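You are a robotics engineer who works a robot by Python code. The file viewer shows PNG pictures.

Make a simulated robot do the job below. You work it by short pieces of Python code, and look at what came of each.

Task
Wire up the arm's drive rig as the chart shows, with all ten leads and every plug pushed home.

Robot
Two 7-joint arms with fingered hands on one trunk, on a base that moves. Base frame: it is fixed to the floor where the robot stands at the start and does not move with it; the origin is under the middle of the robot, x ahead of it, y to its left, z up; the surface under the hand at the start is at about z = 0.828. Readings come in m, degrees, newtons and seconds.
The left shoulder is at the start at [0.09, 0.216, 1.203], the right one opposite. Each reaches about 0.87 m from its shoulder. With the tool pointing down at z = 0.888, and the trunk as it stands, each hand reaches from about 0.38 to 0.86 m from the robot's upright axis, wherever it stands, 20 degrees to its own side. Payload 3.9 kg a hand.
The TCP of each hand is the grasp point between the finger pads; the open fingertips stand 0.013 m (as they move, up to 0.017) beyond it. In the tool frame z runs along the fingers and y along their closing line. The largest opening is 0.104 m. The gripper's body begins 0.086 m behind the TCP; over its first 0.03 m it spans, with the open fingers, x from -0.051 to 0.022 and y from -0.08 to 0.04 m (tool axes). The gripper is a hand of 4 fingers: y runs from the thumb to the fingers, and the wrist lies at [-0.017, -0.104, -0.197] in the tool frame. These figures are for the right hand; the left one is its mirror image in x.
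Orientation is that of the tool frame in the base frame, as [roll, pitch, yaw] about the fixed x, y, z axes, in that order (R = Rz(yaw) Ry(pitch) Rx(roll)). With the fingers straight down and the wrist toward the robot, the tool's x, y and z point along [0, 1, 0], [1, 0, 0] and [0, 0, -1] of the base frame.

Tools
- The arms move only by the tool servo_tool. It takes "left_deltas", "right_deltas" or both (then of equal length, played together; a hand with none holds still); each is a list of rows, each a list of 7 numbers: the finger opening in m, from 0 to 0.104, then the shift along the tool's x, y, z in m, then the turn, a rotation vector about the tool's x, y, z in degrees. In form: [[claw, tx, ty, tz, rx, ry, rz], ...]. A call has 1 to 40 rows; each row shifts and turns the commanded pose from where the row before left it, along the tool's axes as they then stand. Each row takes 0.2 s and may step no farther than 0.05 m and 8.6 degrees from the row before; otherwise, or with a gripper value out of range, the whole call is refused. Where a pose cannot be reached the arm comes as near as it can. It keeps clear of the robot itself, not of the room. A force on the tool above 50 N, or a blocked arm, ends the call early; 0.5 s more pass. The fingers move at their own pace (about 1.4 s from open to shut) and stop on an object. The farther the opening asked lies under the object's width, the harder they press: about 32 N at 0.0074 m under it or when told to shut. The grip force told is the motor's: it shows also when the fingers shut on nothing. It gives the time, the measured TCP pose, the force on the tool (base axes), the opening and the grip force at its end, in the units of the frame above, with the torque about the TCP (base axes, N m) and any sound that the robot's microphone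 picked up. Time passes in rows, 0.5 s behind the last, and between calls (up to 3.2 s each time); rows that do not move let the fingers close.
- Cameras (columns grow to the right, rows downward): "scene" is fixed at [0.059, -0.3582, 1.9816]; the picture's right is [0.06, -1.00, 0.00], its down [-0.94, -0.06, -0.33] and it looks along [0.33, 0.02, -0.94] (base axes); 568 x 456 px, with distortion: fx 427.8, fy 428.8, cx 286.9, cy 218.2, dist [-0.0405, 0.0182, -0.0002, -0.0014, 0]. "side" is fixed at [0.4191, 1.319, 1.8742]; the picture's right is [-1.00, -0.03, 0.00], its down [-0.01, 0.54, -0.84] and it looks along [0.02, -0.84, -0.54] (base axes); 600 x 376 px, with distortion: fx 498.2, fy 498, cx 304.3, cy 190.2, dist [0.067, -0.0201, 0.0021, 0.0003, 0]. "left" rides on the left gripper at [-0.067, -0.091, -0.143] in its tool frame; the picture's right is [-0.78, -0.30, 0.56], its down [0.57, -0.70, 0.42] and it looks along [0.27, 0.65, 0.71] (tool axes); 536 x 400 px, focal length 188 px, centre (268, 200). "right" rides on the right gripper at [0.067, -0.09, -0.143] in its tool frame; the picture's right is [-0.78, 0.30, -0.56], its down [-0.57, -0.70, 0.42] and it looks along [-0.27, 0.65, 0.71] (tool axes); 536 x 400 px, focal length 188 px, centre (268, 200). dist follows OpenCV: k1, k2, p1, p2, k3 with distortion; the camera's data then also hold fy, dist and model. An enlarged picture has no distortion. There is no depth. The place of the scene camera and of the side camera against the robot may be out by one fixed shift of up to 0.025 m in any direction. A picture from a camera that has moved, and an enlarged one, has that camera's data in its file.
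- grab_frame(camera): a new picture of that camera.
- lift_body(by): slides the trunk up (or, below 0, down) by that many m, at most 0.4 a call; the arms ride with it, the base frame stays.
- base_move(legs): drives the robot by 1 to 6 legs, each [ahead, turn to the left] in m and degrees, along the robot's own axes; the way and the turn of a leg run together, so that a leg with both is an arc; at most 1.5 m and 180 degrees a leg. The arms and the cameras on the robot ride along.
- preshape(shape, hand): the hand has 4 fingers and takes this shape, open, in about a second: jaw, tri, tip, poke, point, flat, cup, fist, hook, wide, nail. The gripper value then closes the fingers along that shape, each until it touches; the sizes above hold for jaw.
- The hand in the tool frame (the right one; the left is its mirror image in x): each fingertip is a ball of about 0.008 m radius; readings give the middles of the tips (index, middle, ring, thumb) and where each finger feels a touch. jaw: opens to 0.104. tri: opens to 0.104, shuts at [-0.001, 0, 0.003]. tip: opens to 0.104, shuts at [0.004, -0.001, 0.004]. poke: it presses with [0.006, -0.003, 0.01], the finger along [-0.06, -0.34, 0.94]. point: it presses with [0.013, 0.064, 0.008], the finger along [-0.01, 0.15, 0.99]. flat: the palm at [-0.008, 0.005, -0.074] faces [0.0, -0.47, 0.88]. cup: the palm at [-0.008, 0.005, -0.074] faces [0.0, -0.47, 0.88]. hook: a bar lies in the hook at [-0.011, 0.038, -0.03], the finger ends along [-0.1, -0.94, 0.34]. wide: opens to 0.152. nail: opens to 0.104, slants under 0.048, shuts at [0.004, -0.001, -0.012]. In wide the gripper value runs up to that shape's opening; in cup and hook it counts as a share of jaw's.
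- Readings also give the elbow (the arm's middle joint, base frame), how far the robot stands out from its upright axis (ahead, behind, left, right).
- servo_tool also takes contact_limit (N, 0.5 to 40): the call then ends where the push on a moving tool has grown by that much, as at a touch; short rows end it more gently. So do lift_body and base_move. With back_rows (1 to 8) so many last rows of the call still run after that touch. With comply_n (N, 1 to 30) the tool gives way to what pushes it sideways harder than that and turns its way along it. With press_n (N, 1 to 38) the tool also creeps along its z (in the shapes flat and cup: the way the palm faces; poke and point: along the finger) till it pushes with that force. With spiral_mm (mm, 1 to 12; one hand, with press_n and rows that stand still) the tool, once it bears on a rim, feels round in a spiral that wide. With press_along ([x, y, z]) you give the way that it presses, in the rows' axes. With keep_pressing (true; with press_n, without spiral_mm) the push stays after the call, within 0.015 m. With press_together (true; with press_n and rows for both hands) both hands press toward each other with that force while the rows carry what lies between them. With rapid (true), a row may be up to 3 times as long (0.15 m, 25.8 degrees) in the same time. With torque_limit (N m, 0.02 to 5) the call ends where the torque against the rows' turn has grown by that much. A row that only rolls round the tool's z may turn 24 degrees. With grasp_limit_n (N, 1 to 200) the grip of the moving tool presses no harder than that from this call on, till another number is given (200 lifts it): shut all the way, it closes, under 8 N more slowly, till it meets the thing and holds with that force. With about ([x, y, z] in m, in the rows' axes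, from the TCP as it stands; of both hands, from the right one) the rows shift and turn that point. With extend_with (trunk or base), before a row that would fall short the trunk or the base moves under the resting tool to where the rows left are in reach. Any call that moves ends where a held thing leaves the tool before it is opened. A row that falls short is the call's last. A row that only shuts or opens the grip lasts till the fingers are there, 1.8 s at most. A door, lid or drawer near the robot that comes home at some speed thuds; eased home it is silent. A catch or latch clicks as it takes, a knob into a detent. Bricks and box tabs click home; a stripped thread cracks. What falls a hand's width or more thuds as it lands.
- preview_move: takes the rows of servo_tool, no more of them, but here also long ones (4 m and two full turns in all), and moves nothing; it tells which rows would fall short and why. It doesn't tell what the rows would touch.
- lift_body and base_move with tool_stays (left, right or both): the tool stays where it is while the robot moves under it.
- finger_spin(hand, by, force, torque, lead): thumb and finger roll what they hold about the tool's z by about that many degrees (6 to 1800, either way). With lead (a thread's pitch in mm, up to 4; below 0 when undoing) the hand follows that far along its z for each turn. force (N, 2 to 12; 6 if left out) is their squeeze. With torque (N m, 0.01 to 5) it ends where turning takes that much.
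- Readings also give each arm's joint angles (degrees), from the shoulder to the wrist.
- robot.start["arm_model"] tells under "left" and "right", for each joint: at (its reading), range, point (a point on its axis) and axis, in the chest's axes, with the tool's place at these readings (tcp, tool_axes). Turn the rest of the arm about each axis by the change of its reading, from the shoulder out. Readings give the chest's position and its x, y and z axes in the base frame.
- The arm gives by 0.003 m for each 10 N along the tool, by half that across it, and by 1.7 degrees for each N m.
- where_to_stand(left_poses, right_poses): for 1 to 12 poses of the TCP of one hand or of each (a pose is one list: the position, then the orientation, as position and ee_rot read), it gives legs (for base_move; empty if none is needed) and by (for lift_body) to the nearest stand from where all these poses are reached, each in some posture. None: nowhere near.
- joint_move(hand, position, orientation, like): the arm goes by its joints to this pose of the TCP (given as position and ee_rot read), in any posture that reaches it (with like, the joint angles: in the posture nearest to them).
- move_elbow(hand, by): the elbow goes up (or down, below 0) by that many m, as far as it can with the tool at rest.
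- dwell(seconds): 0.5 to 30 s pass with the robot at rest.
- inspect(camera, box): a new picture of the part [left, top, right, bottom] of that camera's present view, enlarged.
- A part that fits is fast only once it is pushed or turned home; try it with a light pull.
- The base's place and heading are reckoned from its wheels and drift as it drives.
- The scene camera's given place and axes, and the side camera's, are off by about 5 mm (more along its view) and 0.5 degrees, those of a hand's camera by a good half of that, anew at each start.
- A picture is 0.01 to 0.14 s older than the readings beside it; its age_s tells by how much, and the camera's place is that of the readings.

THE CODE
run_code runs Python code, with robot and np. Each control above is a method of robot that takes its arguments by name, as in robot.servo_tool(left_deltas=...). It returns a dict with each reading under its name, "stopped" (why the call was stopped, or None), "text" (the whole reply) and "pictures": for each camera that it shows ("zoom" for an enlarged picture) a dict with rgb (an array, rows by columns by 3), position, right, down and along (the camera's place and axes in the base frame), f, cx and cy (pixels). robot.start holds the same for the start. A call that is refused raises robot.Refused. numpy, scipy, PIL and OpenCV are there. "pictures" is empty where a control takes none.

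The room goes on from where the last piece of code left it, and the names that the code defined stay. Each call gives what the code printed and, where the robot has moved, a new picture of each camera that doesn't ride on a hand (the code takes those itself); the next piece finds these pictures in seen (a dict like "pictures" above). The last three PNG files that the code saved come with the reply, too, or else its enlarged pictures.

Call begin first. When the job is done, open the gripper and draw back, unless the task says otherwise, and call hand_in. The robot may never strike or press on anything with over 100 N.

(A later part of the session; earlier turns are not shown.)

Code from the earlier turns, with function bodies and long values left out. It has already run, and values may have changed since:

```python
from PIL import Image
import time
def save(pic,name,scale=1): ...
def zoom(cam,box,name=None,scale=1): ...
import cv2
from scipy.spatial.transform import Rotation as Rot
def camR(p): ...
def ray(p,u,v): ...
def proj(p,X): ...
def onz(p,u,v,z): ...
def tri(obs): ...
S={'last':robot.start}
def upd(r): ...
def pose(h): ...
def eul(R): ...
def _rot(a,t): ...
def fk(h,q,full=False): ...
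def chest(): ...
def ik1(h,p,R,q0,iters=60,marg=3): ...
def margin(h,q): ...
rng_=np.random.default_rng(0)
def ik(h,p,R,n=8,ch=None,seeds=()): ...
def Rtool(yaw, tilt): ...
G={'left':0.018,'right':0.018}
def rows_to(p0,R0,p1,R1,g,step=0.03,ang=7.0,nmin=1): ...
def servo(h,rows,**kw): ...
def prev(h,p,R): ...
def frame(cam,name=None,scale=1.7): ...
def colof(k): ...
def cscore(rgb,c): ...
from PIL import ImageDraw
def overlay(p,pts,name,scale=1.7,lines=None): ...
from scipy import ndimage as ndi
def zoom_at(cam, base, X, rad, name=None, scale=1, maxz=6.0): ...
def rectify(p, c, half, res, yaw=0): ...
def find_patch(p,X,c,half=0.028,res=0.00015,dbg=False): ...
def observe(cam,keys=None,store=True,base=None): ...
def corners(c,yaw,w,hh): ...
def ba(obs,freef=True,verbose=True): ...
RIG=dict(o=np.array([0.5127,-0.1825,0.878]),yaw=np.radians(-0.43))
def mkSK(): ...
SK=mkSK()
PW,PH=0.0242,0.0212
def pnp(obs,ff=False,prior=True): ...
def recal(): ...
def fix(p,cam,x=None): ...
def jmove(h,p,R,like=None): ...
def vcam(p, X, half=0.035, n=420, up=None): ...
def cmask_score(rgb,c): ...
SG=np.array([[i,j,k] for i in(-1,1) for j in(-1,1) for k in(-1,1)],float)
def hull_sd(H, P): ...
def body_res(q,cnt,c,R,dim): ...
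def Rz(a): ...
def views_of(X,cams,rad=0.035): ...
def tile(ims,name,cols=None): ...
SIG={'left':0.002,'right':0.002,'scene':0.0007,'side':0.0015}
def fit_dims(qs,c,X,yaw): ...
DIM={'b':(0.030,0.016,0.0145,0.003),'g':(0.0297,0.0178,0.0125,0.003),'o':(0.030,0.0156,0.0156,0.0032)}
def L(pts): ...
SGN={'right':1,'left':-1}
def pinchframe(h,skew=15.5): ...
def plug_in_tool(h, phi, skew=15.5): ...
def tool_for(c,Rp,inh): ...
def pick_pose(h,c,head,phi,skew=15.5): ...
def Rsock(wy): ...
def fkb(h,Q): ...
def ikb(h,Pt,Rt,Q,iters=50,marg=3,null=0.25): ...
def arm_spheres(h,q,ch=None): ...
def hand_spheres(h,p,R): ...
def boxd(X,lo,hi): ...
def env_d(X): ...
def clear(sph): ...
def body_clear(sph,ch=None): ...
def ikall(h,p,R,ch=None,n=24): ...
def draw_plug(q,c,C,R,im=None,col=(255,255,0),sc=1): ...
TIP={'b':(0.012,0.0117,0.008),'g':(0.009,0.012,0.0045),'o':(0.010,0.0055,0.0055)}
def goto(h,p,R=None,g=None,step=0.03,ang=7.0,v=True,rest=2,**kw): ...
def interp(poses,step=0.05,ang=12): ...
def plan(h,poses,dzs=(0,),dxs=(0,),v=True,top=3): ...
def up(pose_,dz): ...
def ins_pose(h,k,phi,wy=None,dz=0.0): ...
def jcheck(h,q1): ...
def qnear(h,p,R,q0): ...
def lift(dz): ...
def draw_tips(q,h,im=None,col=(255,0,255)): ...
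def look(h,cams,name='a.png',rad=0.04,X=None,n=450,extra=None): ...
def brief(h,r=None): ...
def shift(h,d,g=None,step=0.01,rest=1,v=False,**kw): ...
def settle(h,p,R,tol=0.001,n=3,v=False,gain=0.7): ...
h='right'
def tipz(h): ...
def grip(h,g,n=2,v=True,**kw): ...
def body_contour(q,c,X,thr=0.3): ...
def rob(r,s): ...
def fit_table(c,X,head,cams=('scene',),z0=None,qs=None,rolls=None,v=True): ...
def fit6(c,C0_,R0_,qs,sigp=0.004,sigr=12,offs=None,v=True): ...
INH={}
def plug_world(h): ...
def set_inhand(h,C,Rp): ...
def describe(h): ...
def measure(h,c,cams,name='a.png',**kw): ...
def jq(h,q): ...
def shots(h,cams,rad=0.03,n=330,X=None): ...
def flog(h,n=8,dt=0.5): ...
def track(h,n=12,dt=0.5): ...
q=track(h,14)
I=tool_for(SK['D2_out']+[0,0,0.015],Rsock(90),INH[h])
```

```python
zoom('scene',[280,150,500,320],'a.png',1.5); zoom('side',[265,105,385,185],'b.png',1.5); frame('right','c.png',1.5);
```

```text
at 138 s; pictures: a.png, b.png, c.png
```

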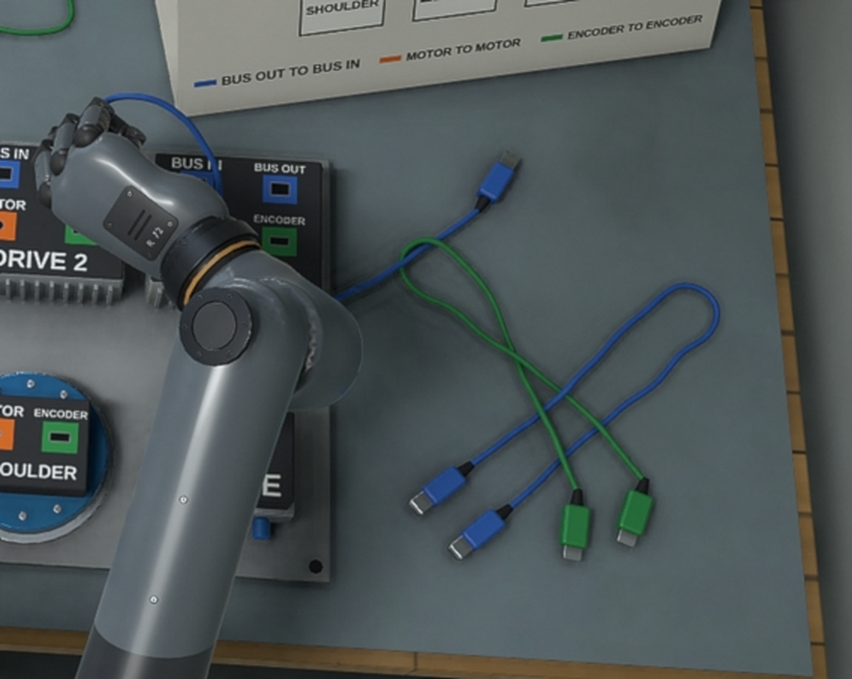

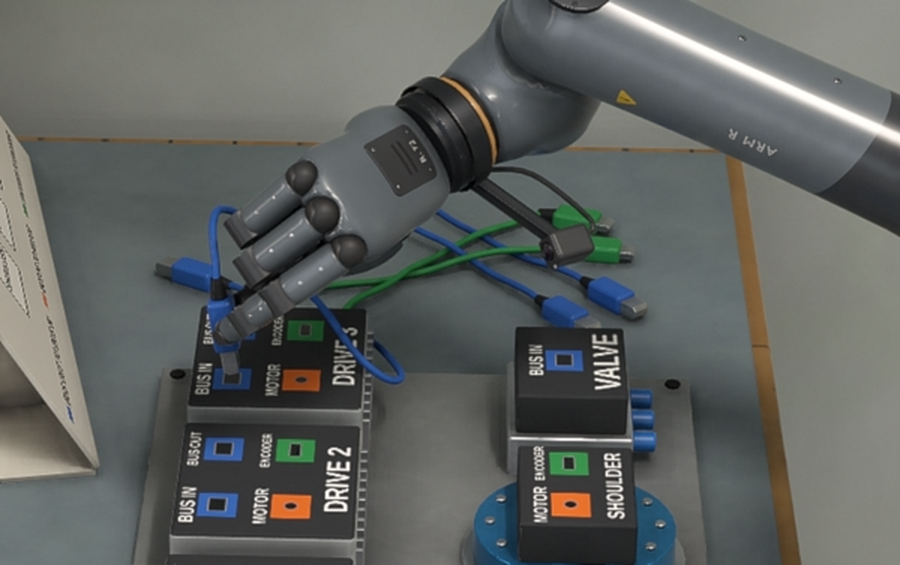

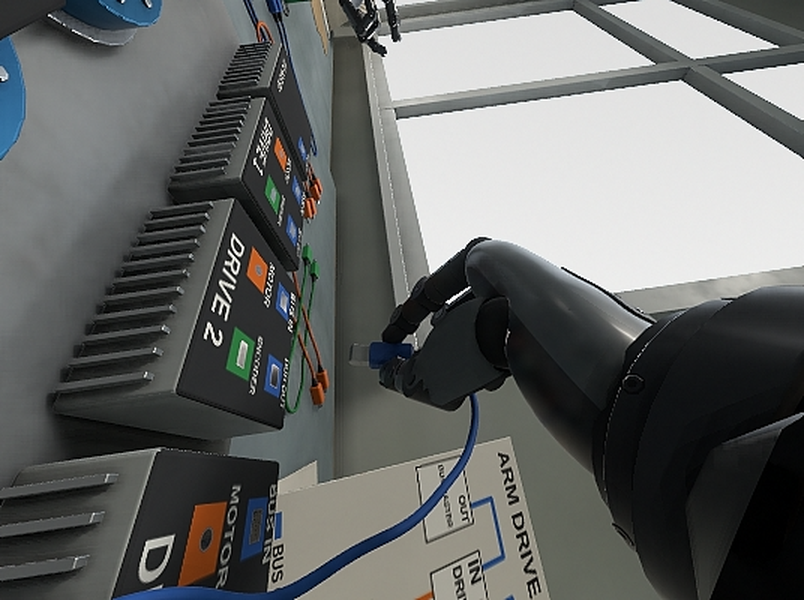

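```python
CI=np.array([[0,np.cos(a),np.sin(a)] for a in np.linspace(0,2*np.pi,16,endpoint=False)])
def parts(c):
    L,W,T,r=DIM[c]; tl,tw,tt=TIP[c]
    body=(SG*(np.array([L,W,T])/2-r),r)
    if c=='o': tip=(np.r_[CI*tw/2+[L/2,0,0],CI*tw/2+[L/2+tl-0.0015,0,0],CI*(tw/2-0.0012)+[L/2+tl,0,0]],0)
    else:
        sq=np.array([[0,1,1],[0,1,-1],[0,-1,-1],[0,-1,1.]]); tip=(np.r_[sq*[0,tw/2,tt/2]+[L/2,0,0],sq*[0,tw/2,tt/2]+[L/2+tl-0.0012,0,0],sq*[0,tw/2-0.0008,tt/2-0.0008]+[L/2+tl,0,0]],0)
    slv=(np.r_[CI*0.0046+[-L/2,0,0],CI*0.003+[-L/2-0.012,0,0]],0)
    return [body,tip,slv]
def hand_caps(h):
    s=np.array([SGN[h],1,1]); T=np.array(S['last'][h+'_fingertips']); i0,t0=T[0],T[3]; p,R=pose(h)
    L=[(i0,i0+np.array([0.002,0.013,-0.015])*s,0.0083),(i0+np.array([0.002,0.013,-0.015])*s,i0+np.array([0.003,0.026,-0.04])*s,0.0105),
       (t0,t0+np.array([0,-0.014,-0.018])*s,0.0093),(t0+np.array([0,-0.014,-0.018])*s,np.array([0.002,-0.036,-0.042])*s,0.012),(np.array([0.002,-0.036,-0.048])*s,np.array([0.002,-0.04,-0.075])*s,0.0205),
       (np.array([-0.011,0.0,-0.046])*s,np.array([-0.011,0.036,-0.036])*s,0.011),(np.array([-0.031,0.0,-0.052])*s,np.array([-0.034,0.036,-0.042])*s,0.011),
       (np.array([-0.01,0.02,-0.085])*s,np.array([-0.017,-0.1,-0.19])*s,0.04)]
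    return [(p+R@a,p+R@b,r) for a,b,r in L]
def occluded(o,X,caps):
    occ=np.zeros(len(X),bool); d=X-o; D=np.linalg.norm(d,axis=1); d=d/D[:,None]
    for a,b,r in caps:
        P=a+np.linspace(0,1,max(3,int(np.linalg.norm(b-a)/r*2.5)))[:,None]*(b-a)-o; t=d@P.T; d2=(P*P).sum(1)[None]-t*t
        occ|=((d2<r*r)&(t<D[:,None]+0.001)&(t>0)).any(1)
    return occ
def model_edges(q,c,C,R,caps,ds=0.0008):
    o=q['position']; PT=parts(c); v=C-o; v/=np.linalg.norm(v); out=[]; hulls=[]; sc_=q['f']/np.linalg.norm(C-o)
    for k,(P,r) in enumerate(PT):
        W=C+P@R.T; uv=proj(q,W); idx=cv2.convexHull(uv.astype(np.float32),returnPoints=False)[:,0]; hulls.append((uv[idx],r*sc_)); cen=uv[idx].mean(0); X=[];N=[]
        E=np.roll(uv[idx],-1,0)-uv[idx]; nn=np.stack([E[:,1],-E[:,0]],1); nn/=np.linalg.norm(nn,axis=1)[:,None]+1e-9; nn*=np.sign(((uv[idx]-cen)*nn).sum(1))[:,None]
        for j,(a,b) in enumerate(zip(idx,np.roll(idx,-1))):
            m=int(round(np.linalg.norm(E[j])/sc_/ds))
            for t in(np.arange(m)+0.5)/max(m,1): X.append(W[a]+(W[b]-W[a])*t); N.append(nn[j])
            if r>0:
                n2=nn[(j+1)%len(idx)]; m=int(np.arccos(np.clip(nn[j]@n2,-1,1))*r/ds)
                for t in(np.arange(m)+0.5)/max(m,1): n=nn[j]*(1-t)+n2*t; X.append(W[b]); N.append(n/np.linalg.norm(n))
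        X=np.array(X).reshape(-1,3);N=np.array(N).reshape(-1,2); X=X+r*(N[:,:1]*q['right']+N[:,1:]*q['down']); out.append((X,N))
    front=R[:,0]@v<0; XS=[];NS=[];KS=[]
    for k,(X,N) in enumerate(out):
        if not len(X): continue
        uv=proj(q,X); keep=~occluded(o,X,caps) if caps else np.ones(len(X),bool)
        inside=lambda j,m=0: hull_sd(hulls[j][0],uv)-hulls[j][1]<m*sc_
        if k==0: keep&=~inside(1 if front else 2,0.0003)
        elif (k==1)!=front: keep&=~inside(0,0.0003)
        else: keep&=~((np.abs((X-C)@R[:,0])<DIM[c][0]/2+0.0003))
        XS.append(X[keep]);NS.append(N[keep]);KS.append(np.full(keep.sum(),k))
    return np.concatenate(XS),np.concatenate(NS),np.concatenate(KS)
def prep(q,c):
    sg=max(0.8,0.6*q['srcpx']/q['mmpx']); a=cv2.GaussianBlur(q['rgb'].astype(np.float32),(0,0),sg); lg=np.log(a+18); lum=lg.mean(-1)
    ch={'b':lg[...,2]-0.6*lg[...,0]-0.4*lg[...,1],'g':lg[...,1]-0.5*lg[...,0]-0.5*lg[...,2],'o':lg[...,0]-0.4*lg[...,1]-0.6*lg[...,2]}[c]
    ch=np.clip(ch,-0.05,{'b':0.6,'g':0.6,'o':0.8}[c]); q['F']=np.dstack([ch,lum,q['valid'].astype(np.float32)]).astype(np.float32); q['blur']=sg
def profiles(q,uv,N,K,off):
    P=(uv[:,None]+off[None,:,None]*N[:,None]).astype(np.float32); F=cv2.remap(q['F'],P[...,0],P[...,1],cv2.INTER_LINEAR)
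    st=off[1]-off[0]; g=np.gradient(F[...,:2],axis=1)/st*q['blur']*3
    e=np.where((K==0)[:,None],np.maximum(-g[...,0],0)*1.5,np.where((K==2)[:,None],np.maximum(g[...,1],0)+0.4*np.maximum(-g[...,1],0)+0.5*np.abs(g[...,0]),np.abs(g[...,1])*1.5+np.abs(g[...,0])))
    e=e*(F[...,2]>0.99); return e/(e+0.2)
def track1(c,C,R,qs,caps,C0_,R0_,sigp,sigr,sig,scheds=(1.5,1.5,1.0,0.7,0.5,0.3,0.3,0.25),piv=None):
    nv=len(qs); off=np.zeros((nv,2)); ME=None
    for it,sm in enumerate(scheds):
        if it in(0,2,4,6): ME=[(lambda m:((m[0]-C)@R,m[1],m[2]))(model_edges(q,c,C,R,caps)) for q in qs]
        A=[];b=[];score=0
        for i,(q,(Xl,N,K)) in enumerate(zip(qs,ME)):
            if len(Xl)==0: continue
            X=C+Xl@R.T; uv=proj(q,X+q['right']*off[i,0]+q['down']*off[i,1]); mp=q['mmpx']*1000; sv=max(sm,q['srcpx']*700)
            os_=np.linspace(-2.5,2.5,31)*sv/mp; e=profiles(q,uv,N,K,os_); w=e*np.exp(-0.5*(os_*mp/sv)**2); j=np.clip(w.argmax(1),1,29); ii=np.arange(len(j))
            for _ in range(3): j=np.clip(j+np.where(e[ii,j+1]>e[ii,j],1,np.where(e[ii,j-1]>e[ii,j],-1,0)),1,29)
            dn=e[ii,j-1]-2*e[ii,j]+e[ii,j+1]; sub=np.where(dn<-1e-6,0.5*(e[ii,j-1]-e[ii,j+1])/np.minimum(dn,-1e-6),0).clip(-1,1)
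            d=(os_[j]+sub*(os_[1]-os_[0]))*mp; ww=e[ii,j]*np.exp(-0.5*(d/sv/1.2)**2); vw=min(1,0.00028/q['srcpx'])**0.5; score+=ww.sum()*vw
            n3=N[:,:1]*q['right']+N[:,1:]*q['down']; J=np.zeros((len(j),6+2*nv)); J[:,:3]=n3; J[:,3:6]=np.cross((X-C)*1000,n3); J[:,6+2*i:8+2*i]=N
            s_=ww*vw/(0.35+sv*0.5); A.append(J*s_[:,None]); b.append(d*s_)
        Pm=np.diag(np.r_[np.full(3,1/(sigp*1000)),np.full(3,1/np.radians(sigr)),np.repeat(1/(np.array(sig)*1000),2)])
        x0=np.r_[(C0_-C)*1000,Rot.from_matrix(R0_@R.T).as_rotvec(),-off.ravel()*1000]; A=np.concatenate(A+[Pm]); b=np.concatenate(b+[Pm@x0])
        H=A.T@A; dx=np.linalg.solve(H,A.T@b); C=C+dx[:3]/1000; R=Rot.from_rotvec(dx[3:6]).as_matrix()@R; off+=dx[6:].reshape(nv,2)/1000
    # body-coloured pixels just outside the model count against it
    pen=0
    for i,(q,(Xl,N,K)) in enumerate(zip(qs,ME)):
        m=K==0
        if m.any():
            uv=proj(q,C+Xl[m]@R.T+q['right']*off[i,0]+q['down']*off[i,1])+N[m]*0.0009/q['mmpx']; v_=ndi.map_coordinates(q['F'][...,0],[uv[:,1],uv[:,0]],order=1); pen+=(v_>0.45).sum()*0.3
    return dict(c=C,R=R,off=off,score=score-pen-0.5*((Pm@x0)**2).sum(),cov=np.linalg.inv(H))
def track6(c,C0_,R0_,qs,caps=None,sigp=0.003,sigr=10,offs=None,n=14,jp=0.0015,jr=7,v=True):
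    for q in qs: prep(q,c)
    sig=[(offs or {}).get(q['cam'],SIG[q['cam']]) for q in qs]; rs=[]
    for k in range(n):
        base=(C0_,R0_) if k<n*0.6 or not rs else (max(rs,key=lambda r:r['score'])['c'],max(rs,key=lambda r:r['score'])['R'])
        C=base[0]+(rng_.normal(0,jp,3) if k else 0); R=base[1]@Rot.from_rotvec(rng_.normal(0,jr,3) if k else np.zeros(3),degrees=True).as_matrix()
        rs.append(track1(c,C,R,qs,caps,C0_,R0_,sigp,sigr,sig))
    rs.sort(key=lambda r:-r['score']); b=rs[0]; b['ims']=[]; b['col']=c
    for i,q in enumerate(qs):
        Cq=b['c']+q['right']*b['off'][i,0]+q['down']*b['off'][i,1]; X,N,K=model_edges(q,c,Cq,b['R'],caps); im=q['rgb'].copy()
        if im.mean()<70: im=np.clip(im*1.5,0,255).astype(np.uint8)
        im=Image.fromarray(im); d=ImageDraw.Draw(im)
        for u,w in proj(q,X): d.rectangle([u-0.5,w-0.5,u+0.5,w+0.5],fill=(255,255,0))
        b['ims'].append(im)
    sd_=np.sqrt(np.diag(b['cov']))
    if v: print('track',[q['cam'] for q in qs],'scores',[round(r['score']) for r in rs[:5]],'d mm',np.round((b['c']-C0_)*1000,1),'drot',np.round(Rot.from_matrix(b['R']@R0_.T).as_rotvec(degrees=True),1),'sd',np.round(sd_[:3],1),np.round(np.degrees(sd_[3:6]),1),'off',np.round(b['off'].ravel()*1000,1))
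    return b
C,R=plug_world(h); qs=views_of(C,('right','side'))
t0=time.time(); f=track6('b',C,R,qs,hand_caps(h),offs={h:0.0004}); print(time.time()-t0,f['R'][:,0],f['R'][:,1]); tile(f['ims'],'a.png')
print(fix(frame('right'),'right')['position'])
```

```text
track ['right', 'side'] scores [114, 109, 109, 109, 109] d mm [-0.3 -1.  -0.8] drot [ 7.5  1.7 15.7] sd [1.3 0.7 0.4] [0.5 0.5 1.4] off [-0.   0.   0.1 -0.1]
1.8614501953125 [-0.1351  0.1282 -0.9825] [-0.1046  0.9842  0.1428]
[ 0.3295 -0.4513  0.9707]
at 138 s; pictures: a.png
```

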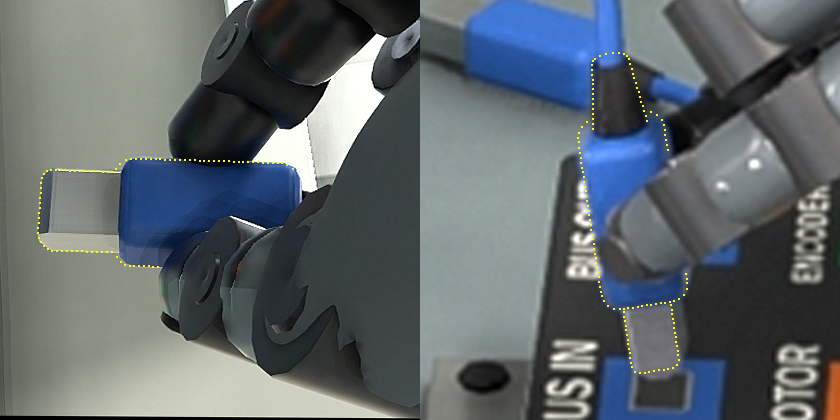

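```python
set_inhand(h,f['c'],f['R']); describe(h)
def topview(name,c=(0.42,-0.28),half=0.32,z=0.878,res=0.0007,p=None,grid=0.05):
    p=p or fix(frame('scene'),'scene'); im,toW=rectify(p,np.array([c[0],c[1],z]),half,res); im=Image.fromarray(im); d=ImageDraw.Draw(im); n=im.width
    for x in np.arange(np.ceil((c[0]-half)/grid),(c[0]+half)/grid)*grid:
        v=(n-1)/2-(x-c[0])/res; d.line([0,v,8,v],fill='yellow'); d.text((10,v-5),'%.2f'%x,fill='yellow')
        for y in np.arange(np.ceil((c[1]-half)/grid),(c[1]+half)/grid)*grid:
            u=(n-1)/2-(y-c[1])/res; d.rectangle([u-0.5,v-0.5,u+0.5,v+0.5],fill='yellow')
    for y in np.arange(np.ceil((c[1]-half)/grid),(c[1]+half)/grid)*grid:
        u=(n-1)/2-(y-c[1])/res; d.line([u,0,u,8],fill='yellow'); d.text((u-12,10),'%.2f'%y,fill='yellow')
    im.save(name)
topview('a.png',(0.41,-0.2),0.2,res=0.0005,p=fix(zoom('scene',[150,150,330,305]),'scene'),grid=0.02)
```

```text
in hand: phi 59.8 axis off-plane -3.7 width dir [ 0.13  0.99 -0.1 ] pinch in plug mm [-0.9  0.2 -5.7]
at 138 s; pictures: a.png
```

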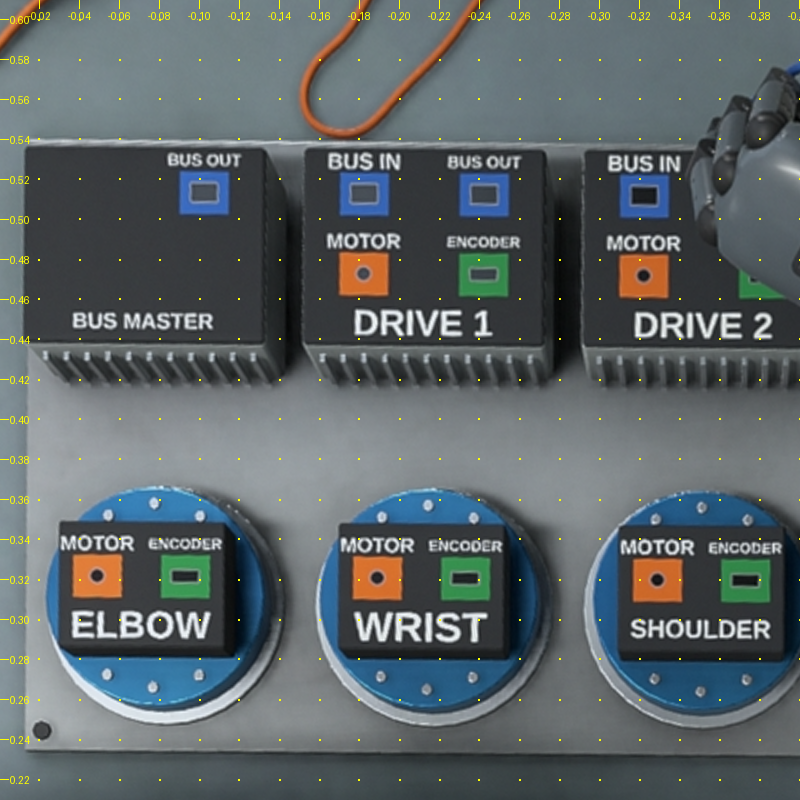

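```python
def measure(h,c,cams,name='a.png',**kw):
    C,R=plug_world(h); f=track6(c,C,R,views_of(C,cams),hand_caps(h),offs={h:0.0004},**kw)
    set_inhand(h,f['c'],f['R']); describe(h); print('axis',np.round(f['R'][:,0],3),'width',np.round(f['R'][:,1],3),'tip',f['c']+f['R'][:,0]*(0.015+TIP[c][0]))
    if name: tile(f['ims'],name)
    return f
def pinch_w(h): p,R=pose(h); return p+R@pinchframe(h)[0]
def hand_at(h,X,R): return np.array(X)-R@pinchframe(h)[0],R
Ry=lambda a:_rot(np.array([0,1.,0]),np.radians(a))
R_up=tool_for([0,0,0],Rsock(90),INH[h])[1]; Rh=Ry(16)@R_up; print((Rh@INH[h][1])[:,0])
goto(h,*hand_at(h,[0.548,-0.383,0.935],Rh),step=0.01,ang=4)
f=measure(h,'b',('right','side'),'b.png')
goto(h,*hand_at(h,[0.548,-0.383,0.899],Rh),step=0.004,contact_limit=3)
for i in range(4):
    r=shift(h,[-0.004,0,0],step=0.001,rest=2,contact_limit=6); print(pinch_w(h),brief(h,r))
    if r['stopped']: break
C,R=plug_world(h); o=pinch_w(h); set_inhand(h,o+Ry(-10)@(C-o),Ry(-10)@R)
f=measure(h,'b',('right','side'),'a.png')
```

```text
[-0.2756  0.     -0.9613]
r p=[0.5482, -0.3867, 0.9405] F=[0.08, -0.07, -0.37] w=0.007 gf=14.7 q=[-10, 34, 15, 112, 77, -55, -89]   [' [[0.0072, 0.0084, 0.0041], -, -, [0.0007, -0.0057, 0.0024]]'] err mm [ 0.  -2.9  0.1] deg 0.5
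track ['right', 'side'] scores [108, 108, 107, 107, 107] d mm [-0.3  1.2 -0.4] drot [-0.1  0.   1.7] sd [1.3 0.5 0.5] [0.5 0.6 1.7] off [-0. -0. -0.  0.]
in hand: phi 59.7 axis off-plane -4.3 width dir [ 0.15  0.98 -0.12] pinch in plug mm [-1.3 -0.9 -5.5]
axis [-0.271 -0.004 -0.962] width [-0.024  1.     0.002] tip [ 0.5457 -0.385   0.9064]
r p=[0.5487, -0.3832, 0.9049] F=[0.17, -0.38, -0.07] w=0.0069 gf=14.1 q=[-10, 33, 13, 108, 76, -52, -93]   [' [[0.0062, 0.0074, 0.0031], -, -, [0.0, -0.0059, 0.0035]]'] err mm [0.5 0.6 0.5] deg 0.5
[ 0.5448 -0.3836  0.8978] r p=[0.545, -0.3844, 0.9032] F=[-0.02, 0.02, -0.24] w=0.0069 gf=14.0 q=[-10, 32, 13, 109, 76, -52, -93]   [' [[0.0058, 0.0081, 0.0034], -, -, [-0.0003, -0.0065, 0.0025]]']
[ 0.5407 -0.3833  0.8967] r p=[0.5409, -0.3841, 0.9021] F=[0.32, -0.49, 0.04] w=0.0069 gf=14.9 q=[-11, 32, 13, 109, 76, -52, -93]   [' [[0.0055, 0.008, 0.0037], -, -, [0.0, -0.0059, 0.0028]]']
[ 0.5378 -0.3825  0.899 ] r p=[0.538, -0.3833, 0.9044] F=[1.76, 0.31, 0.04] w=0.0055 gf=14.7 q=[-12, 32, 13, 110, 77, -52, -93]   [' [[0.0045, 0.0081, 0.0042], -, -, [-0.0033, -0.0044, 0.0019]]']
[ 0.5326 -0.3839  0.8983] r p=[0.5328, -0.3847, 0.9037] F=[0.8, 0.01, -0.25] w=0.0029 gf=14.3 q=[-12, 32, 14, 110, 77, -52, -94]   [' [[0.0042, 0.0064, 0.0034], -, -, [-0.0084, -0.0038, 0.0006]]']
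track ['right', 'side'] scores [93, 89, 80, 70, 66] d mm [2.5 1.3 3.6] drot [-20.9  -0.7   8.9] sd [1.3 0.5 0.5] [0.6 0.7 1.5] off [ 0.1  0.  -0.2  0.8]
in hand: phi 43.9 axis off-plane -23.6 width dir [0.49 0.87 0.05] pinch in plug mm [ 2.9 -0.1 -7.8]
axis [-0.066 -0.383 -0.922] width [-0.172  0.914 -0.367] tip [ 0.5386 -0.392   0.8751]
at 150 s; pictures: scene, side, b.png, a.png
```

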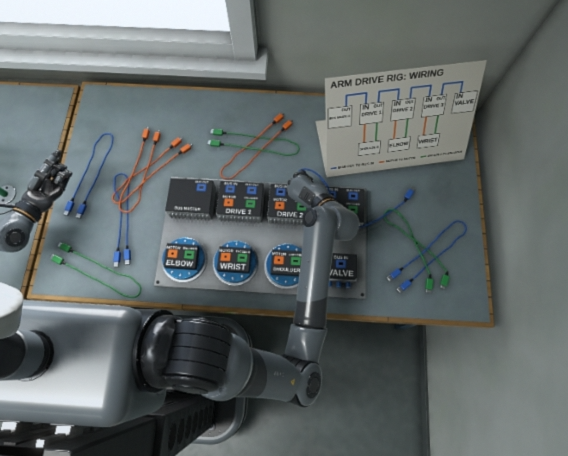

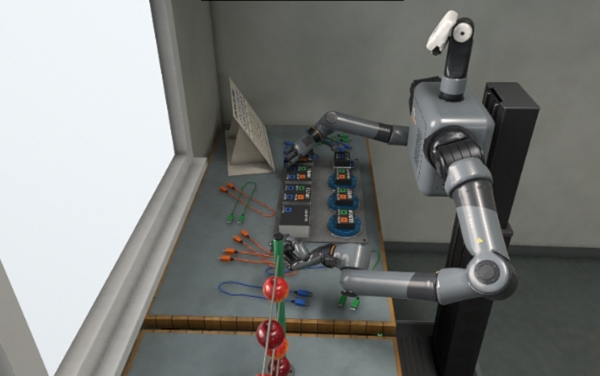

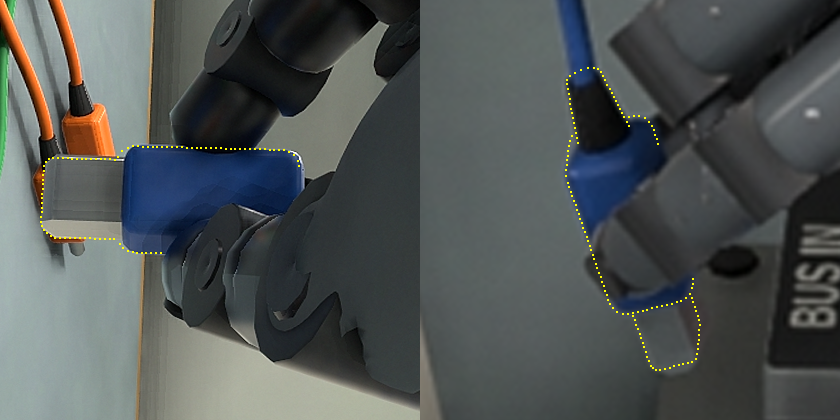

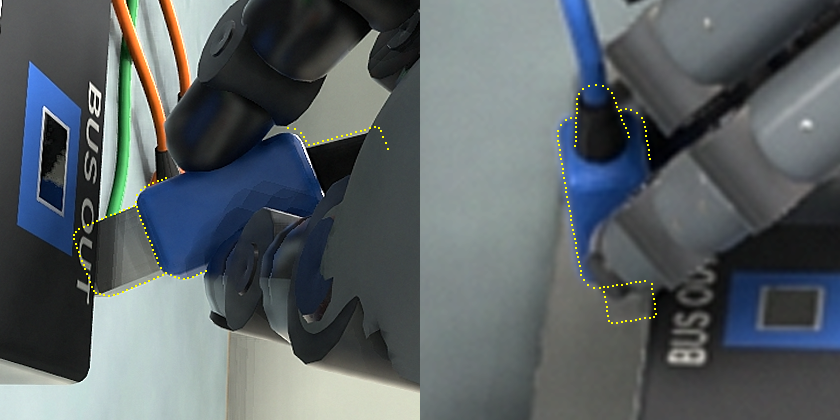

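```python
r=shift(h,[0.010,0,0],step=0.002,rest=3); print(brief(h,r),S['last']['right_fingertips'])
tile(shots(h,['right','side'],n=400),'a.png')
```

```text
r p=[0.5432, -0.383, 0.9046] F=[0.22, -0.13, 0.11] w=0.0028 gf=14.0 q=[-11, 32, 13, 109, 76, -52, -93]   [' [[0.0044, 0.0082, 0.0043], -, -, [-0.0055, -0.0055, 0.0025]]'] [[0.0081, 0.0114, 0.005], [-0.0112, -0.0016, -0.0582], [-0.0302, -0.0045, -0.0642], [-0.0091, -0.0089, 0.0021]]
at 152 s; pictures: scene, side, a.png
```

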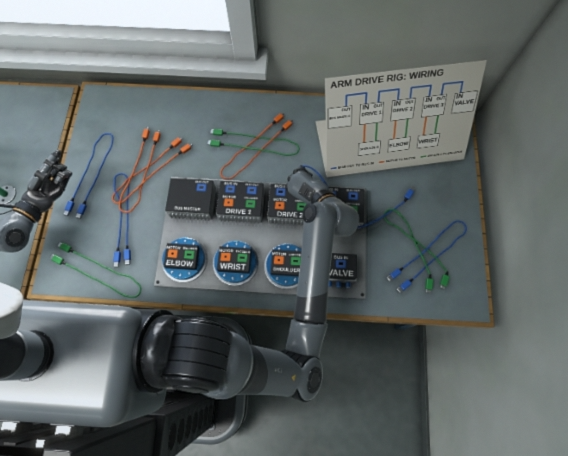

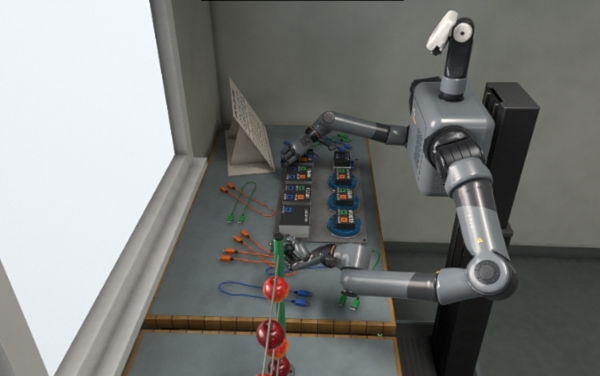

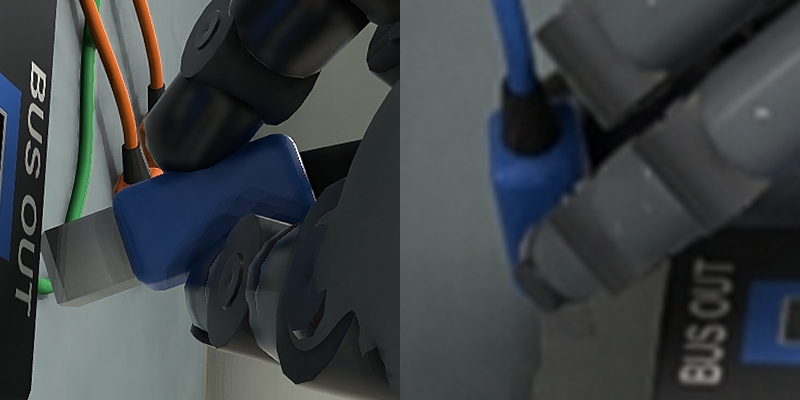

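```python
shift(h,[-0.005,0,0.035],step=0.005,rest=2,v=True); print(S['last']['right_fingertips'])
f=measure(h,'b',('right','side'),'a.png')
I=tool_for(SK['D2_out']+[0,0,0.015],Rsock(90),INH[h]); print(I[0],eul(I[1]),[(n,np.round(X,3)) for X,r,n in hand_spheres(h,*I)])
```

```text
r p=[0.5374, -0.3832, 0.9391] F=[-0.16, 0.09, -0.33] w=0.0028 gf=14.3 q=[-12, 34, 15, 114, 76, -54, -88]   [' [[0.0048, 0.0081, 0.004], -, -, [-0.0056, -0.005, 0.003]]'] err mm [-0.8 -0.2 -0.5] deg 0.0
[[0.0081, 0.0114, 0.005], [-0.0112, -0.0016, -0.0582], [-0.0302, -0.0045, -0.0642], [-0.0091, -0.0089, 0.0021]]
track ['right', 'side'] scores [95, 94, 94, 93, 92] d mm [ 0.4 -2.6  0.3] drot [2.5 2.  0. ] sd [1.3 0.5 0.5] [0.5 0.8 1.8] off [0.1 0.1 0.8 2.1]
in hand: phi 46.3 axis off-plane -21.5 width dir [0.47 0.88 0.01] pinch in plug mm [ 2.5  2.4 -7.6]
axis [-0.097 -0.341 -0.935] width [-0.182  0.93  -0.32 ] tip [ 0.5427 -0.3919  0.9104]
[ 0.5028 -0.3825  0.8953] [139.3811  33.1175 123.9706] [('wrist', array([ 0.371, -0.444,  0.961])), ('cam', array([ 0.322, -0.404,  0.901])), ('palm', array([ 0.415, -0.407,  0.961])), ('palm', array([ 0.448, -0.378,  0.97 ]))]
at 154 s; pictures: scene, side, a.png
```

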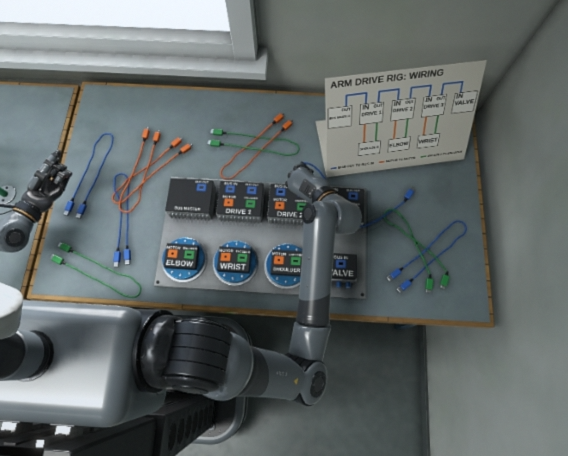

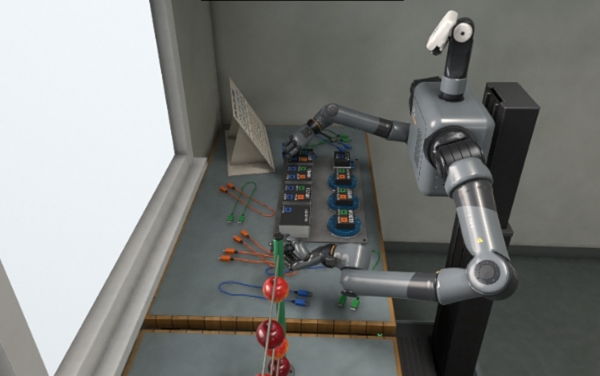

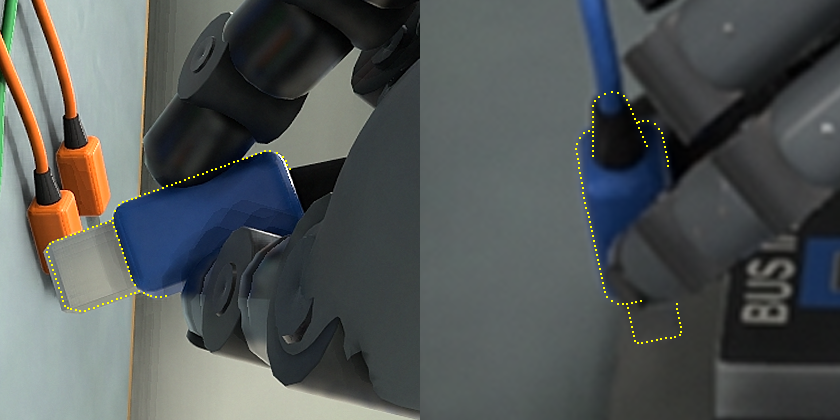

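```python
HOLE={'b':(0.0127,0.009),'g':(0.013,0.0055),'o':(0.0065,0.0065)}
def align_cam(q,k,caps=None,plug=None,rng=0.005):
    c=colof(k); prep(q,c); W=corners(SK[k],RIG['yaw'],PW,PH); X=[];N=[]; uvW=proj(q,W); cen=uvW.mean(0)
    for i in range(4):
        e=uvW[(i+1)%4]-uvW[i]; n=np.array([e[1],-e[0]]); n/=np.linalg.norm(n); n*=np.sign((uvW[i]-cen)@n); m=max(4,int(np.linalg.norm(e)*q['mmpx']/0.0006))
        for t in(np.arange(m)+0.5)/m: X.append(W[i]*(1-t)+W[(i+1)%4]*t); N.append(n)
    X=np.array(X);N=np.array(N); cp=list(caps or [])
    if plug is not None: cp+=[(plug[0]-plug[1][:,0]*0.02,plug[0]+plug[1][:,0]*0.02,0.009)]
    if cp: m=~occluded(q['position'],X,cp); X=X[m];N=N[m]
    if len(X)<12: return None
    uv=proj(q,X); F=np.ascontiguousarray(q['F'][...,0]); d=max(1.0,q['blur']*1.2)
    def sc_(S_):
        P=(uv[None]+S_[:,None]); a=(P-N*d).astype(np.float32); b=(P+N*d).astype(np.float32)
        e=np.maximum(cv2.remap(F,a[...,0],a[...,1],cv2.INTER_LINEAR)-cv2.remap(F,b[...,0],b[...,1],cv2.INTER_LINEAR),0); return e.mean(1)
    n=int(rng/q['mmpx']); g=np.stack(np.meshgrid(np.arange(-n,n+1),np.arange(-n,n+1)),-1).reshape(-1,2).astype(float); s0=g[np.argmax(sc_(g)*np.exp(-0.5*((g*q['mmpx']/0.008)**2).sum(1)))]
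    g=s0+np.stack(np.meshgrid(np.arange(-1,1.01,0.2),np.arange(-1,1.01,0.2)),-1).reshape(-1,2); s=sc_(g); s0=g[np.argmax(s)]
    return s0,float(s.max())
def draw_socket(im,q,k):
    d=ImageDraw.Draw(im); w,hh=HOLE[colof(k)]
    for W in(corners(SK[k],RIG['yaw'],PW,PH),corners(SK[k],RIG['yaw'],w,hh)):
        uv=proj(q,W)
        for u,v in uv: d.ellipse([u-1.5,v-1.5,u+1.5,v+1.5],fill=(255,0,0))
def meas_sock(h,k,cams=None,name='a.png',half=0.038,n=10,jp=0.001,jr=4,**kw):
    c=colof(k); C,R=plug_world(h); X=(C-R[:,0]*0.012)*0.5+SK[k]*0.5; caps=hand_caps(h); qs=[]; offs={}; sh_h=np.zeros(3); info=[]
    for cam in cams or(h,'side'):
        z=zoom_at(cam,fix(frame(cam),cam),X,half)
        if z is None: continue
        q=vcam(fix(z,cam),X,half,440,up=np.array([0,0,1.]) if cam!='scene' else None); a=align_cam(q,k,caps,(C,R))
        if a is not None and a[1]>0.08:
            D=(SK[k]-q['position'])@q['along']; dv=-(a[0][0]*q['right']+a[0][1]*q['down'])*D/q['f']; q['position']=q['position']+dv; offs[cam]=0.0003 if cam==h else 0.0005
            if cam==h: sh_h=dv
            info.append((cam,np.round(dv*1000,1),round(a[1],2)))
        else: info.append((cam,None))
        qs.append(q)
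    caps=[(a+sh_h,b+sh_h,r) for a,b,r in caps]
    f=track6(c,C+sh_h,R,qs,caps,offs=offs,n=n,jp=jp,jr=jr,**kw); f['sh']=sh_h
    for im,q in zip(f['ims'],qs): draw_socket(im,q,k)
    set_inhand(h,f['c']-sh_h,f['R']); describe(h)
    a=f['R'][:,0]; f['tip']=f['c']+a*(0.015+TIP[c][0]); y=f['R'][:,1]; f['yaw']=(np.degrees(np.arctan2(y[1],y[0])-RIG['yaw'])+45)%90-45
    print(info); print('tip-socket mm',np.round((f['tip']-SK[k])*1000,1),'tilt deg x,y',np.round(np.degrees(np.arcsin(a[:2])),1),'yaw err %.1f'%f['yaw'],'gap under body %.1f'%((f['c'][2]-0.015-SK[k][2])*1000))
    if name: tile(f['ims'],name)
    f['qs']=qs; return f
goto(h,*up(I,0.035),step=0.008,ang=3); goto(h,*up(I,0.02),step=0.004,contact_limit=3); settle(h,*up(I,0.02),v=True)
f=meas_sock(h,'D2_out'); zoom('side',[265,120,385,195],'b.png',1.3);
```

```text
r p=[0.5036, -0.3829, 0.9318] F=[-0.28, -0.7, 0.14] w=0.0028 gf=14.8 q=[-20, 21, 23, 115, 91, -48, -94]   [' [[0.0052, 0.0079, 0.0038], -, -, [-0.0053, -0.0048, 0.0029]]'] err mm [ 0.8 -0.4  1.5] deg 0.2
r p=[0.502, -0.3822, 0.9137] F=[0.35, -0.02, -0.42] w=0.0028 gf=15.0 q=[-20, 20, 22, 113, 92, -48, -98]   [' [[0.0048, 0.0066, 0.0038], -, -, [-0.0042, -0.0046, 0.0033]]'] err mm [-0.8  0.3 -1.6] deg 0.2
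settled err mm [-0.6  0.4  0.1]
track ['right', 'side'] scores [121, 120, 120, 119, 119] d mm [ 0.6  1.7 -0.6] drot [ 1.4 -1.6  5.8] sd [0.5 0.3 0.3] [0.3 0.4 1.2] off [-0.  0. -0. -0.]
in hand: phi 45.3 axis off-plane -19.6 width dir [ 0.51  0.85 -0.09] pinch in plug mm [ 1.8  1.5 -8.2]
[('right', array([-0. , -0.7, -1.1]), 0.31), ('side', array([-0.2, -0.3,  0.5]), 0.22)]
tip-socket mm [0.7 2.1 6.5] tilt deg x,y [1.4 1.4] yaw err 5.7 gap under body 18.5
at 158 s; pictures: scene, side, a.png, b.png
```

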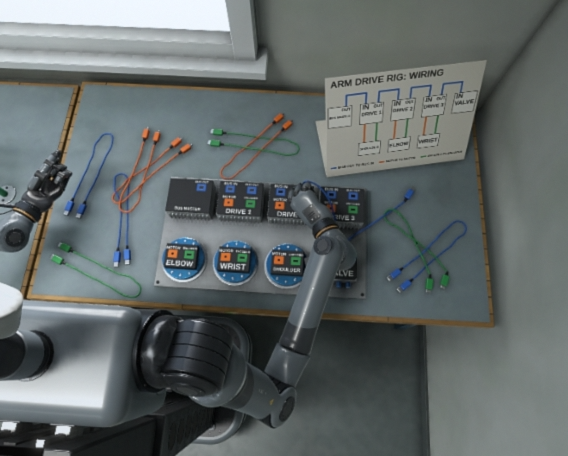

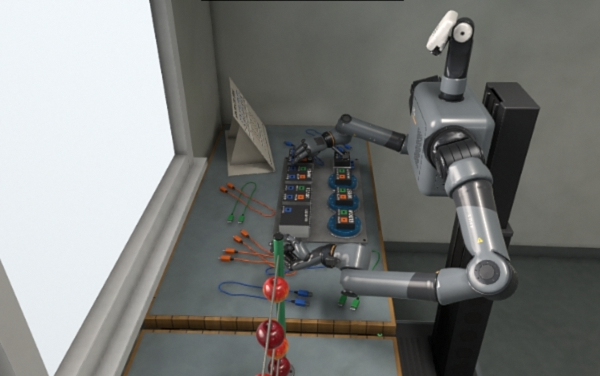

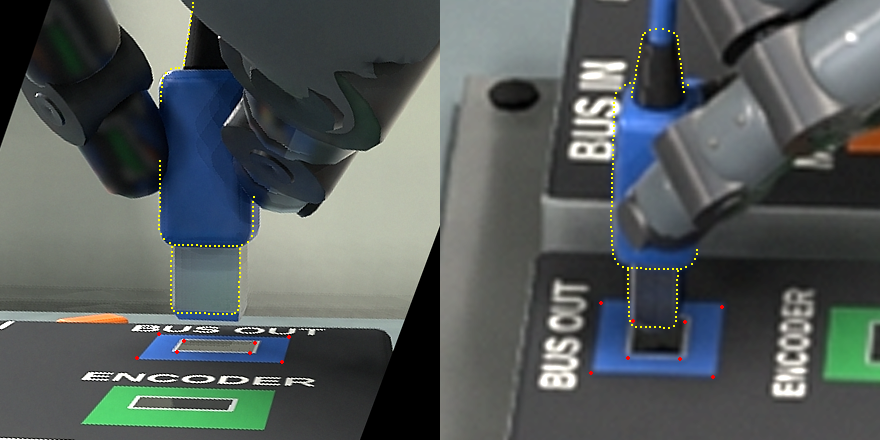

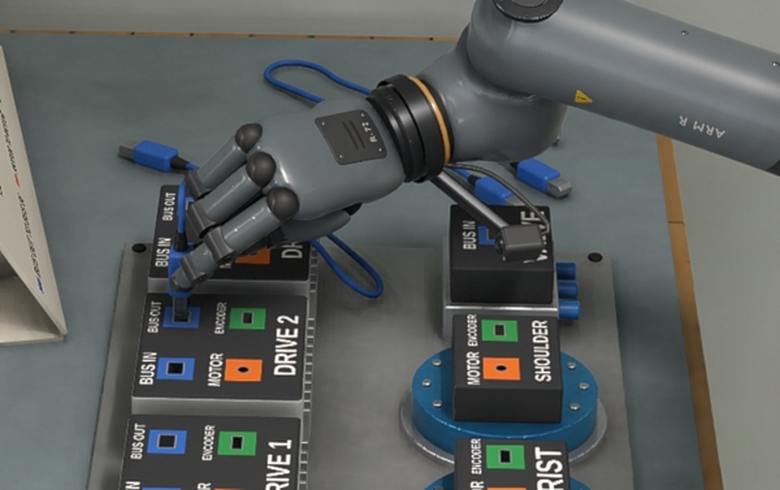

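```python
def raw(h,d,n=1,rest=1,rv=None,about=None,**kw):
    # world shift (and world rotation vector, deg) as rows from the commanded pose
    p,R=pose(h); t=R.T@np.array(d,float)/n; w=np.zeros(3) if rv is None else R.T@np.array(rv,float)/n
    if about is not None: kw['about']=[float(a) for a in R.T@(np.array(about)-p)]
    return servo(h,[[float(G[h]),*map(float,t),*map(float,w)]]*n+[[float(G[h]),0,0,0,0,0,0]]*rest,**kw)
p0=pose(h)[0]; r=raw(h,[-0.0007,-0.0015,-0.003],2,2); print((pose(h)[0]-p0)*1000)
for i in range(6):
    r=raw(h,[0,0,-0.002],2,2,contact_limit=2.5); print(np.round((pose(h)[0]-p0)*1000,1),brief(h,r),r['right_fingertips'][3])
    if r['stopped'] or r['right_mean force'][2]>2: break
f=meas_sock(h,'D2_out')
```

```text
[-1.2 -1.7 -3.4]
[ 1.6 -2.1 -5.2] r p=[0.5038, -0.3842, 0.9102] F=[0.08, -0.13, -0.27] w=0.0028 gf=14.7 q=[-19, 20, 22, 112, 92, -49, -98]   [' [[0.0051, 0.0083, 0.0039], -, -, [-0.004, -0.005, 0.003]]'] [-0.0091, -0.0089, 0.0021]
[ 1.  -1.4 -7. ] r p=[0.5032, -0.3835, 0.9084] F=[-0.29, -0.26, -0.4] w=0.0028 gf=14.5 q=[-19, 20, 22, 112, 92, -49, -99]   [' [[0.0051, 0.0086, 0.0034], -, -, [-0.0048, -0.0052, 0.0028]]'] [-0.0091, -0.0089, 0.0021]
[ 1.9 -2.4 -8. ] r p=[0.5041, -0.3845, 0.9074] F=[0.36, -0.16, 0.0] w=0.0028 gf=14.8 q=[-19, 20, 22, 112, 92, -49, -99]   [' [[0.005, 0.0091, 0.0034], -, -, [-0.0049, -0.005, 0.0034]]'] [-0.0091, -0.0089, 0.0021]
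[ 0.7 -1.4 -8.9] r p=[0.5029, -0.3835, 0.9065] F=[0.5, 0.0, 0.4] w=0.0017 gf=19.0 q=[-19, 20, 22, 112, 92, -49, -99] STOP stopped in row 3 (right hand): the force on the tool changed by as much as was asked; the   [' [[0.0045, 0.0081, 0.0041], -, -, [-0.0053, -0.0041, 0.0023]]'] [-0.0097, -0.0079, 0.0016]
track ['right', 'side'] scores [121, 118, 118, 114, 113] d mm [-0.8  1.1  0.5] drot [-2.7  1.2 -5.3] sd [0.5 0.3 0.3] [0.3 0.4 1.4] off [-0.   0.   0.  -0.1]
in hand: phi 45.5 axis off-plane -22.6 width dir [0.49 0.87 0.01] pinch in plug mm [ 2.4 -0.3 -7.5]
[('right', array([ 0.1, -1.7, -0.6]), 0.29), ('side', array([ 0.2, -0.3,  0.6]), 0.23)]
tip-socket mm [ 0.2 -0.4 -1.4] tilt deg x,y [ 0.3 -1.2] yaw err 0.4 gap under body 10.6
at 163 s; pictures: scene, side, a.png
```

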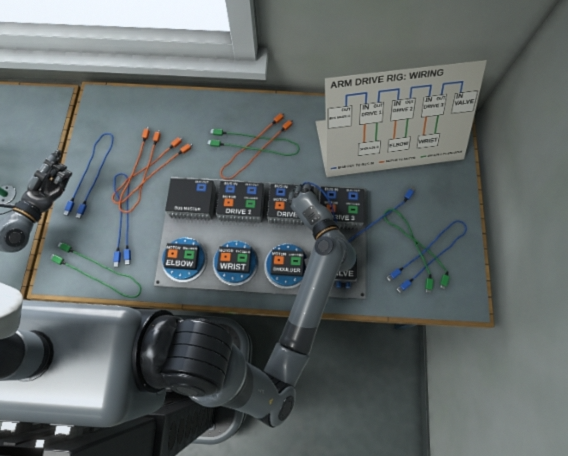

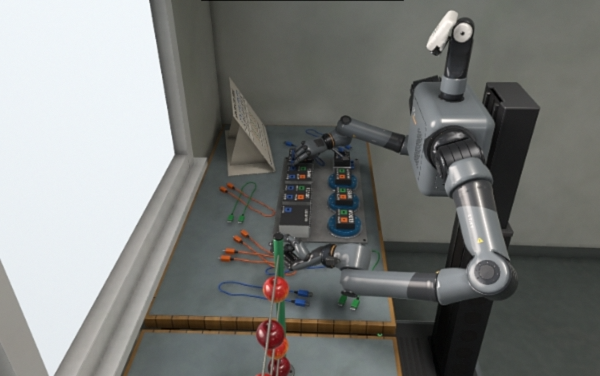

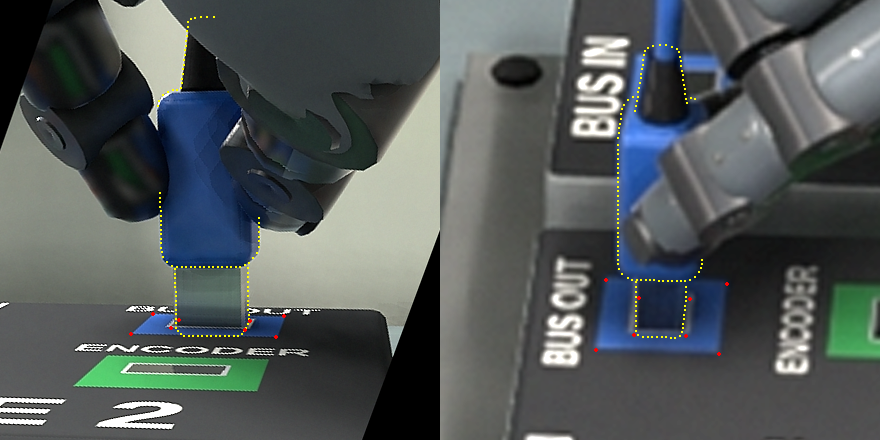

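```python
for i in range(7):
    r=raw(h,[0,0,-0.002],2,2,contact_limit=6); print(np.round((pose(h)[0]-p0)*1000,1),brief(h,r),r['right_fingertips'][0],r['right_fingertips'][3])
    if r['stopped'] or r['right_mean force'][2]>6: break
f=meas_sock(h,'D2_out')
```

```text
[ 1.1  0.3 -9.9] r p=[0.5033, -0.3818, 0.9055] F=[-0.02, 3.35, 1.84] w=0.0012 gf=32.2 q=[-19, 20, 22, 111, 93, -49, -100]   [' [[0.0058, 0.0079, 0.0033], -, -, [-0.0087, -0.0021, 0.0004]]'] [0.0081, 0.0109, 0.004] [-0.012, -0.0055, 0.0013]
[  0.9   0.7 -10.4] r p=[0.5031, -0.3814, 0.905] F=[-0.48, 6.44, 1.41] w=0.0011 gf=32.3 q=[-19, 20, 22, 111, 93, -49, -100]   [' [[0.0049, 0.0085, 0.0037], -, -, [-0.0081, -0.0005, 0.0004]]'] [0.0081, 0.0109, 0.004] [-0.0116, -0.0051, 0.0005]
[  0.4   0.9 -12. ] r p=[0.5026, -0.3812, 0.9034] F=[-0.34, 6.78, 3.18] w=0.0012 gf=31.6 q=[-19, 20, 22, 111, 93, -49, -100]   [' [[0.0042, 0.0083, 0.004], -, -, [-0.0078, -0.0012, 0.0008]]'] [0.0081, 0.0109, 0.004] [-0.011, -0.0045, -0.0005]
[  1.2   3.3 -12.4] r p=[0.5034, -0.3788, 0.903] F=[-0.92, 7.01, 4.57] w=0.0012 gf=31.4 q=[-19, 19, 22, 111, 93, -49, -100]   [' [[0.0037, 0.0094, 0.0043], -, -, [-0.009, -0.0008, 0.0013]]'] [0.0081, 0.0109, 0.004] [-0.0135, -0.0039, -0.0001]
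[  0.1   3.  -13.8] r p=[0.5023, -0.3791, 0.9016] F=[-0.82, 7.13, 6.29] w=0.0012 gf=32.6 q=[-19, 19, 22, 111, 93, -49, -101]   [' [[0.0039, 0.0093, 0.0037], -, -, [-0.0091, 0.0, 0.0001]]'] [0.0081, 0.0109, 0.004] [-0.0134, -0.0037, -0.0004]
track ['right', 'side'] scores [106, 103, 99, 95, 66] d mm [1.1 0.  2.9] drot [-12.4  -0.2   5.8] sd [0.5 0.3 0.3] [0.3 0.8 2.5] off [ 0.  -0.1 -0.   0.1]
in hand: phi 39.6 axis off-plane -33.8 width dir [0.68 0.73 0.07] pinch in plug mm [ 5.1  1.8 -8.5]
[('right', array([-0. , -0.2, -0.5]), 0.26), ('side', array([-0.1, -0.3,  0.5]), 0.22)]
tip-socket mm [ 1.  -0.1 -2.6] tilt deg x,y [  1.4 -13.3] yaw err 6.6 gap under body 8.6
at 169 s; pictures: scene, side, a.png
```

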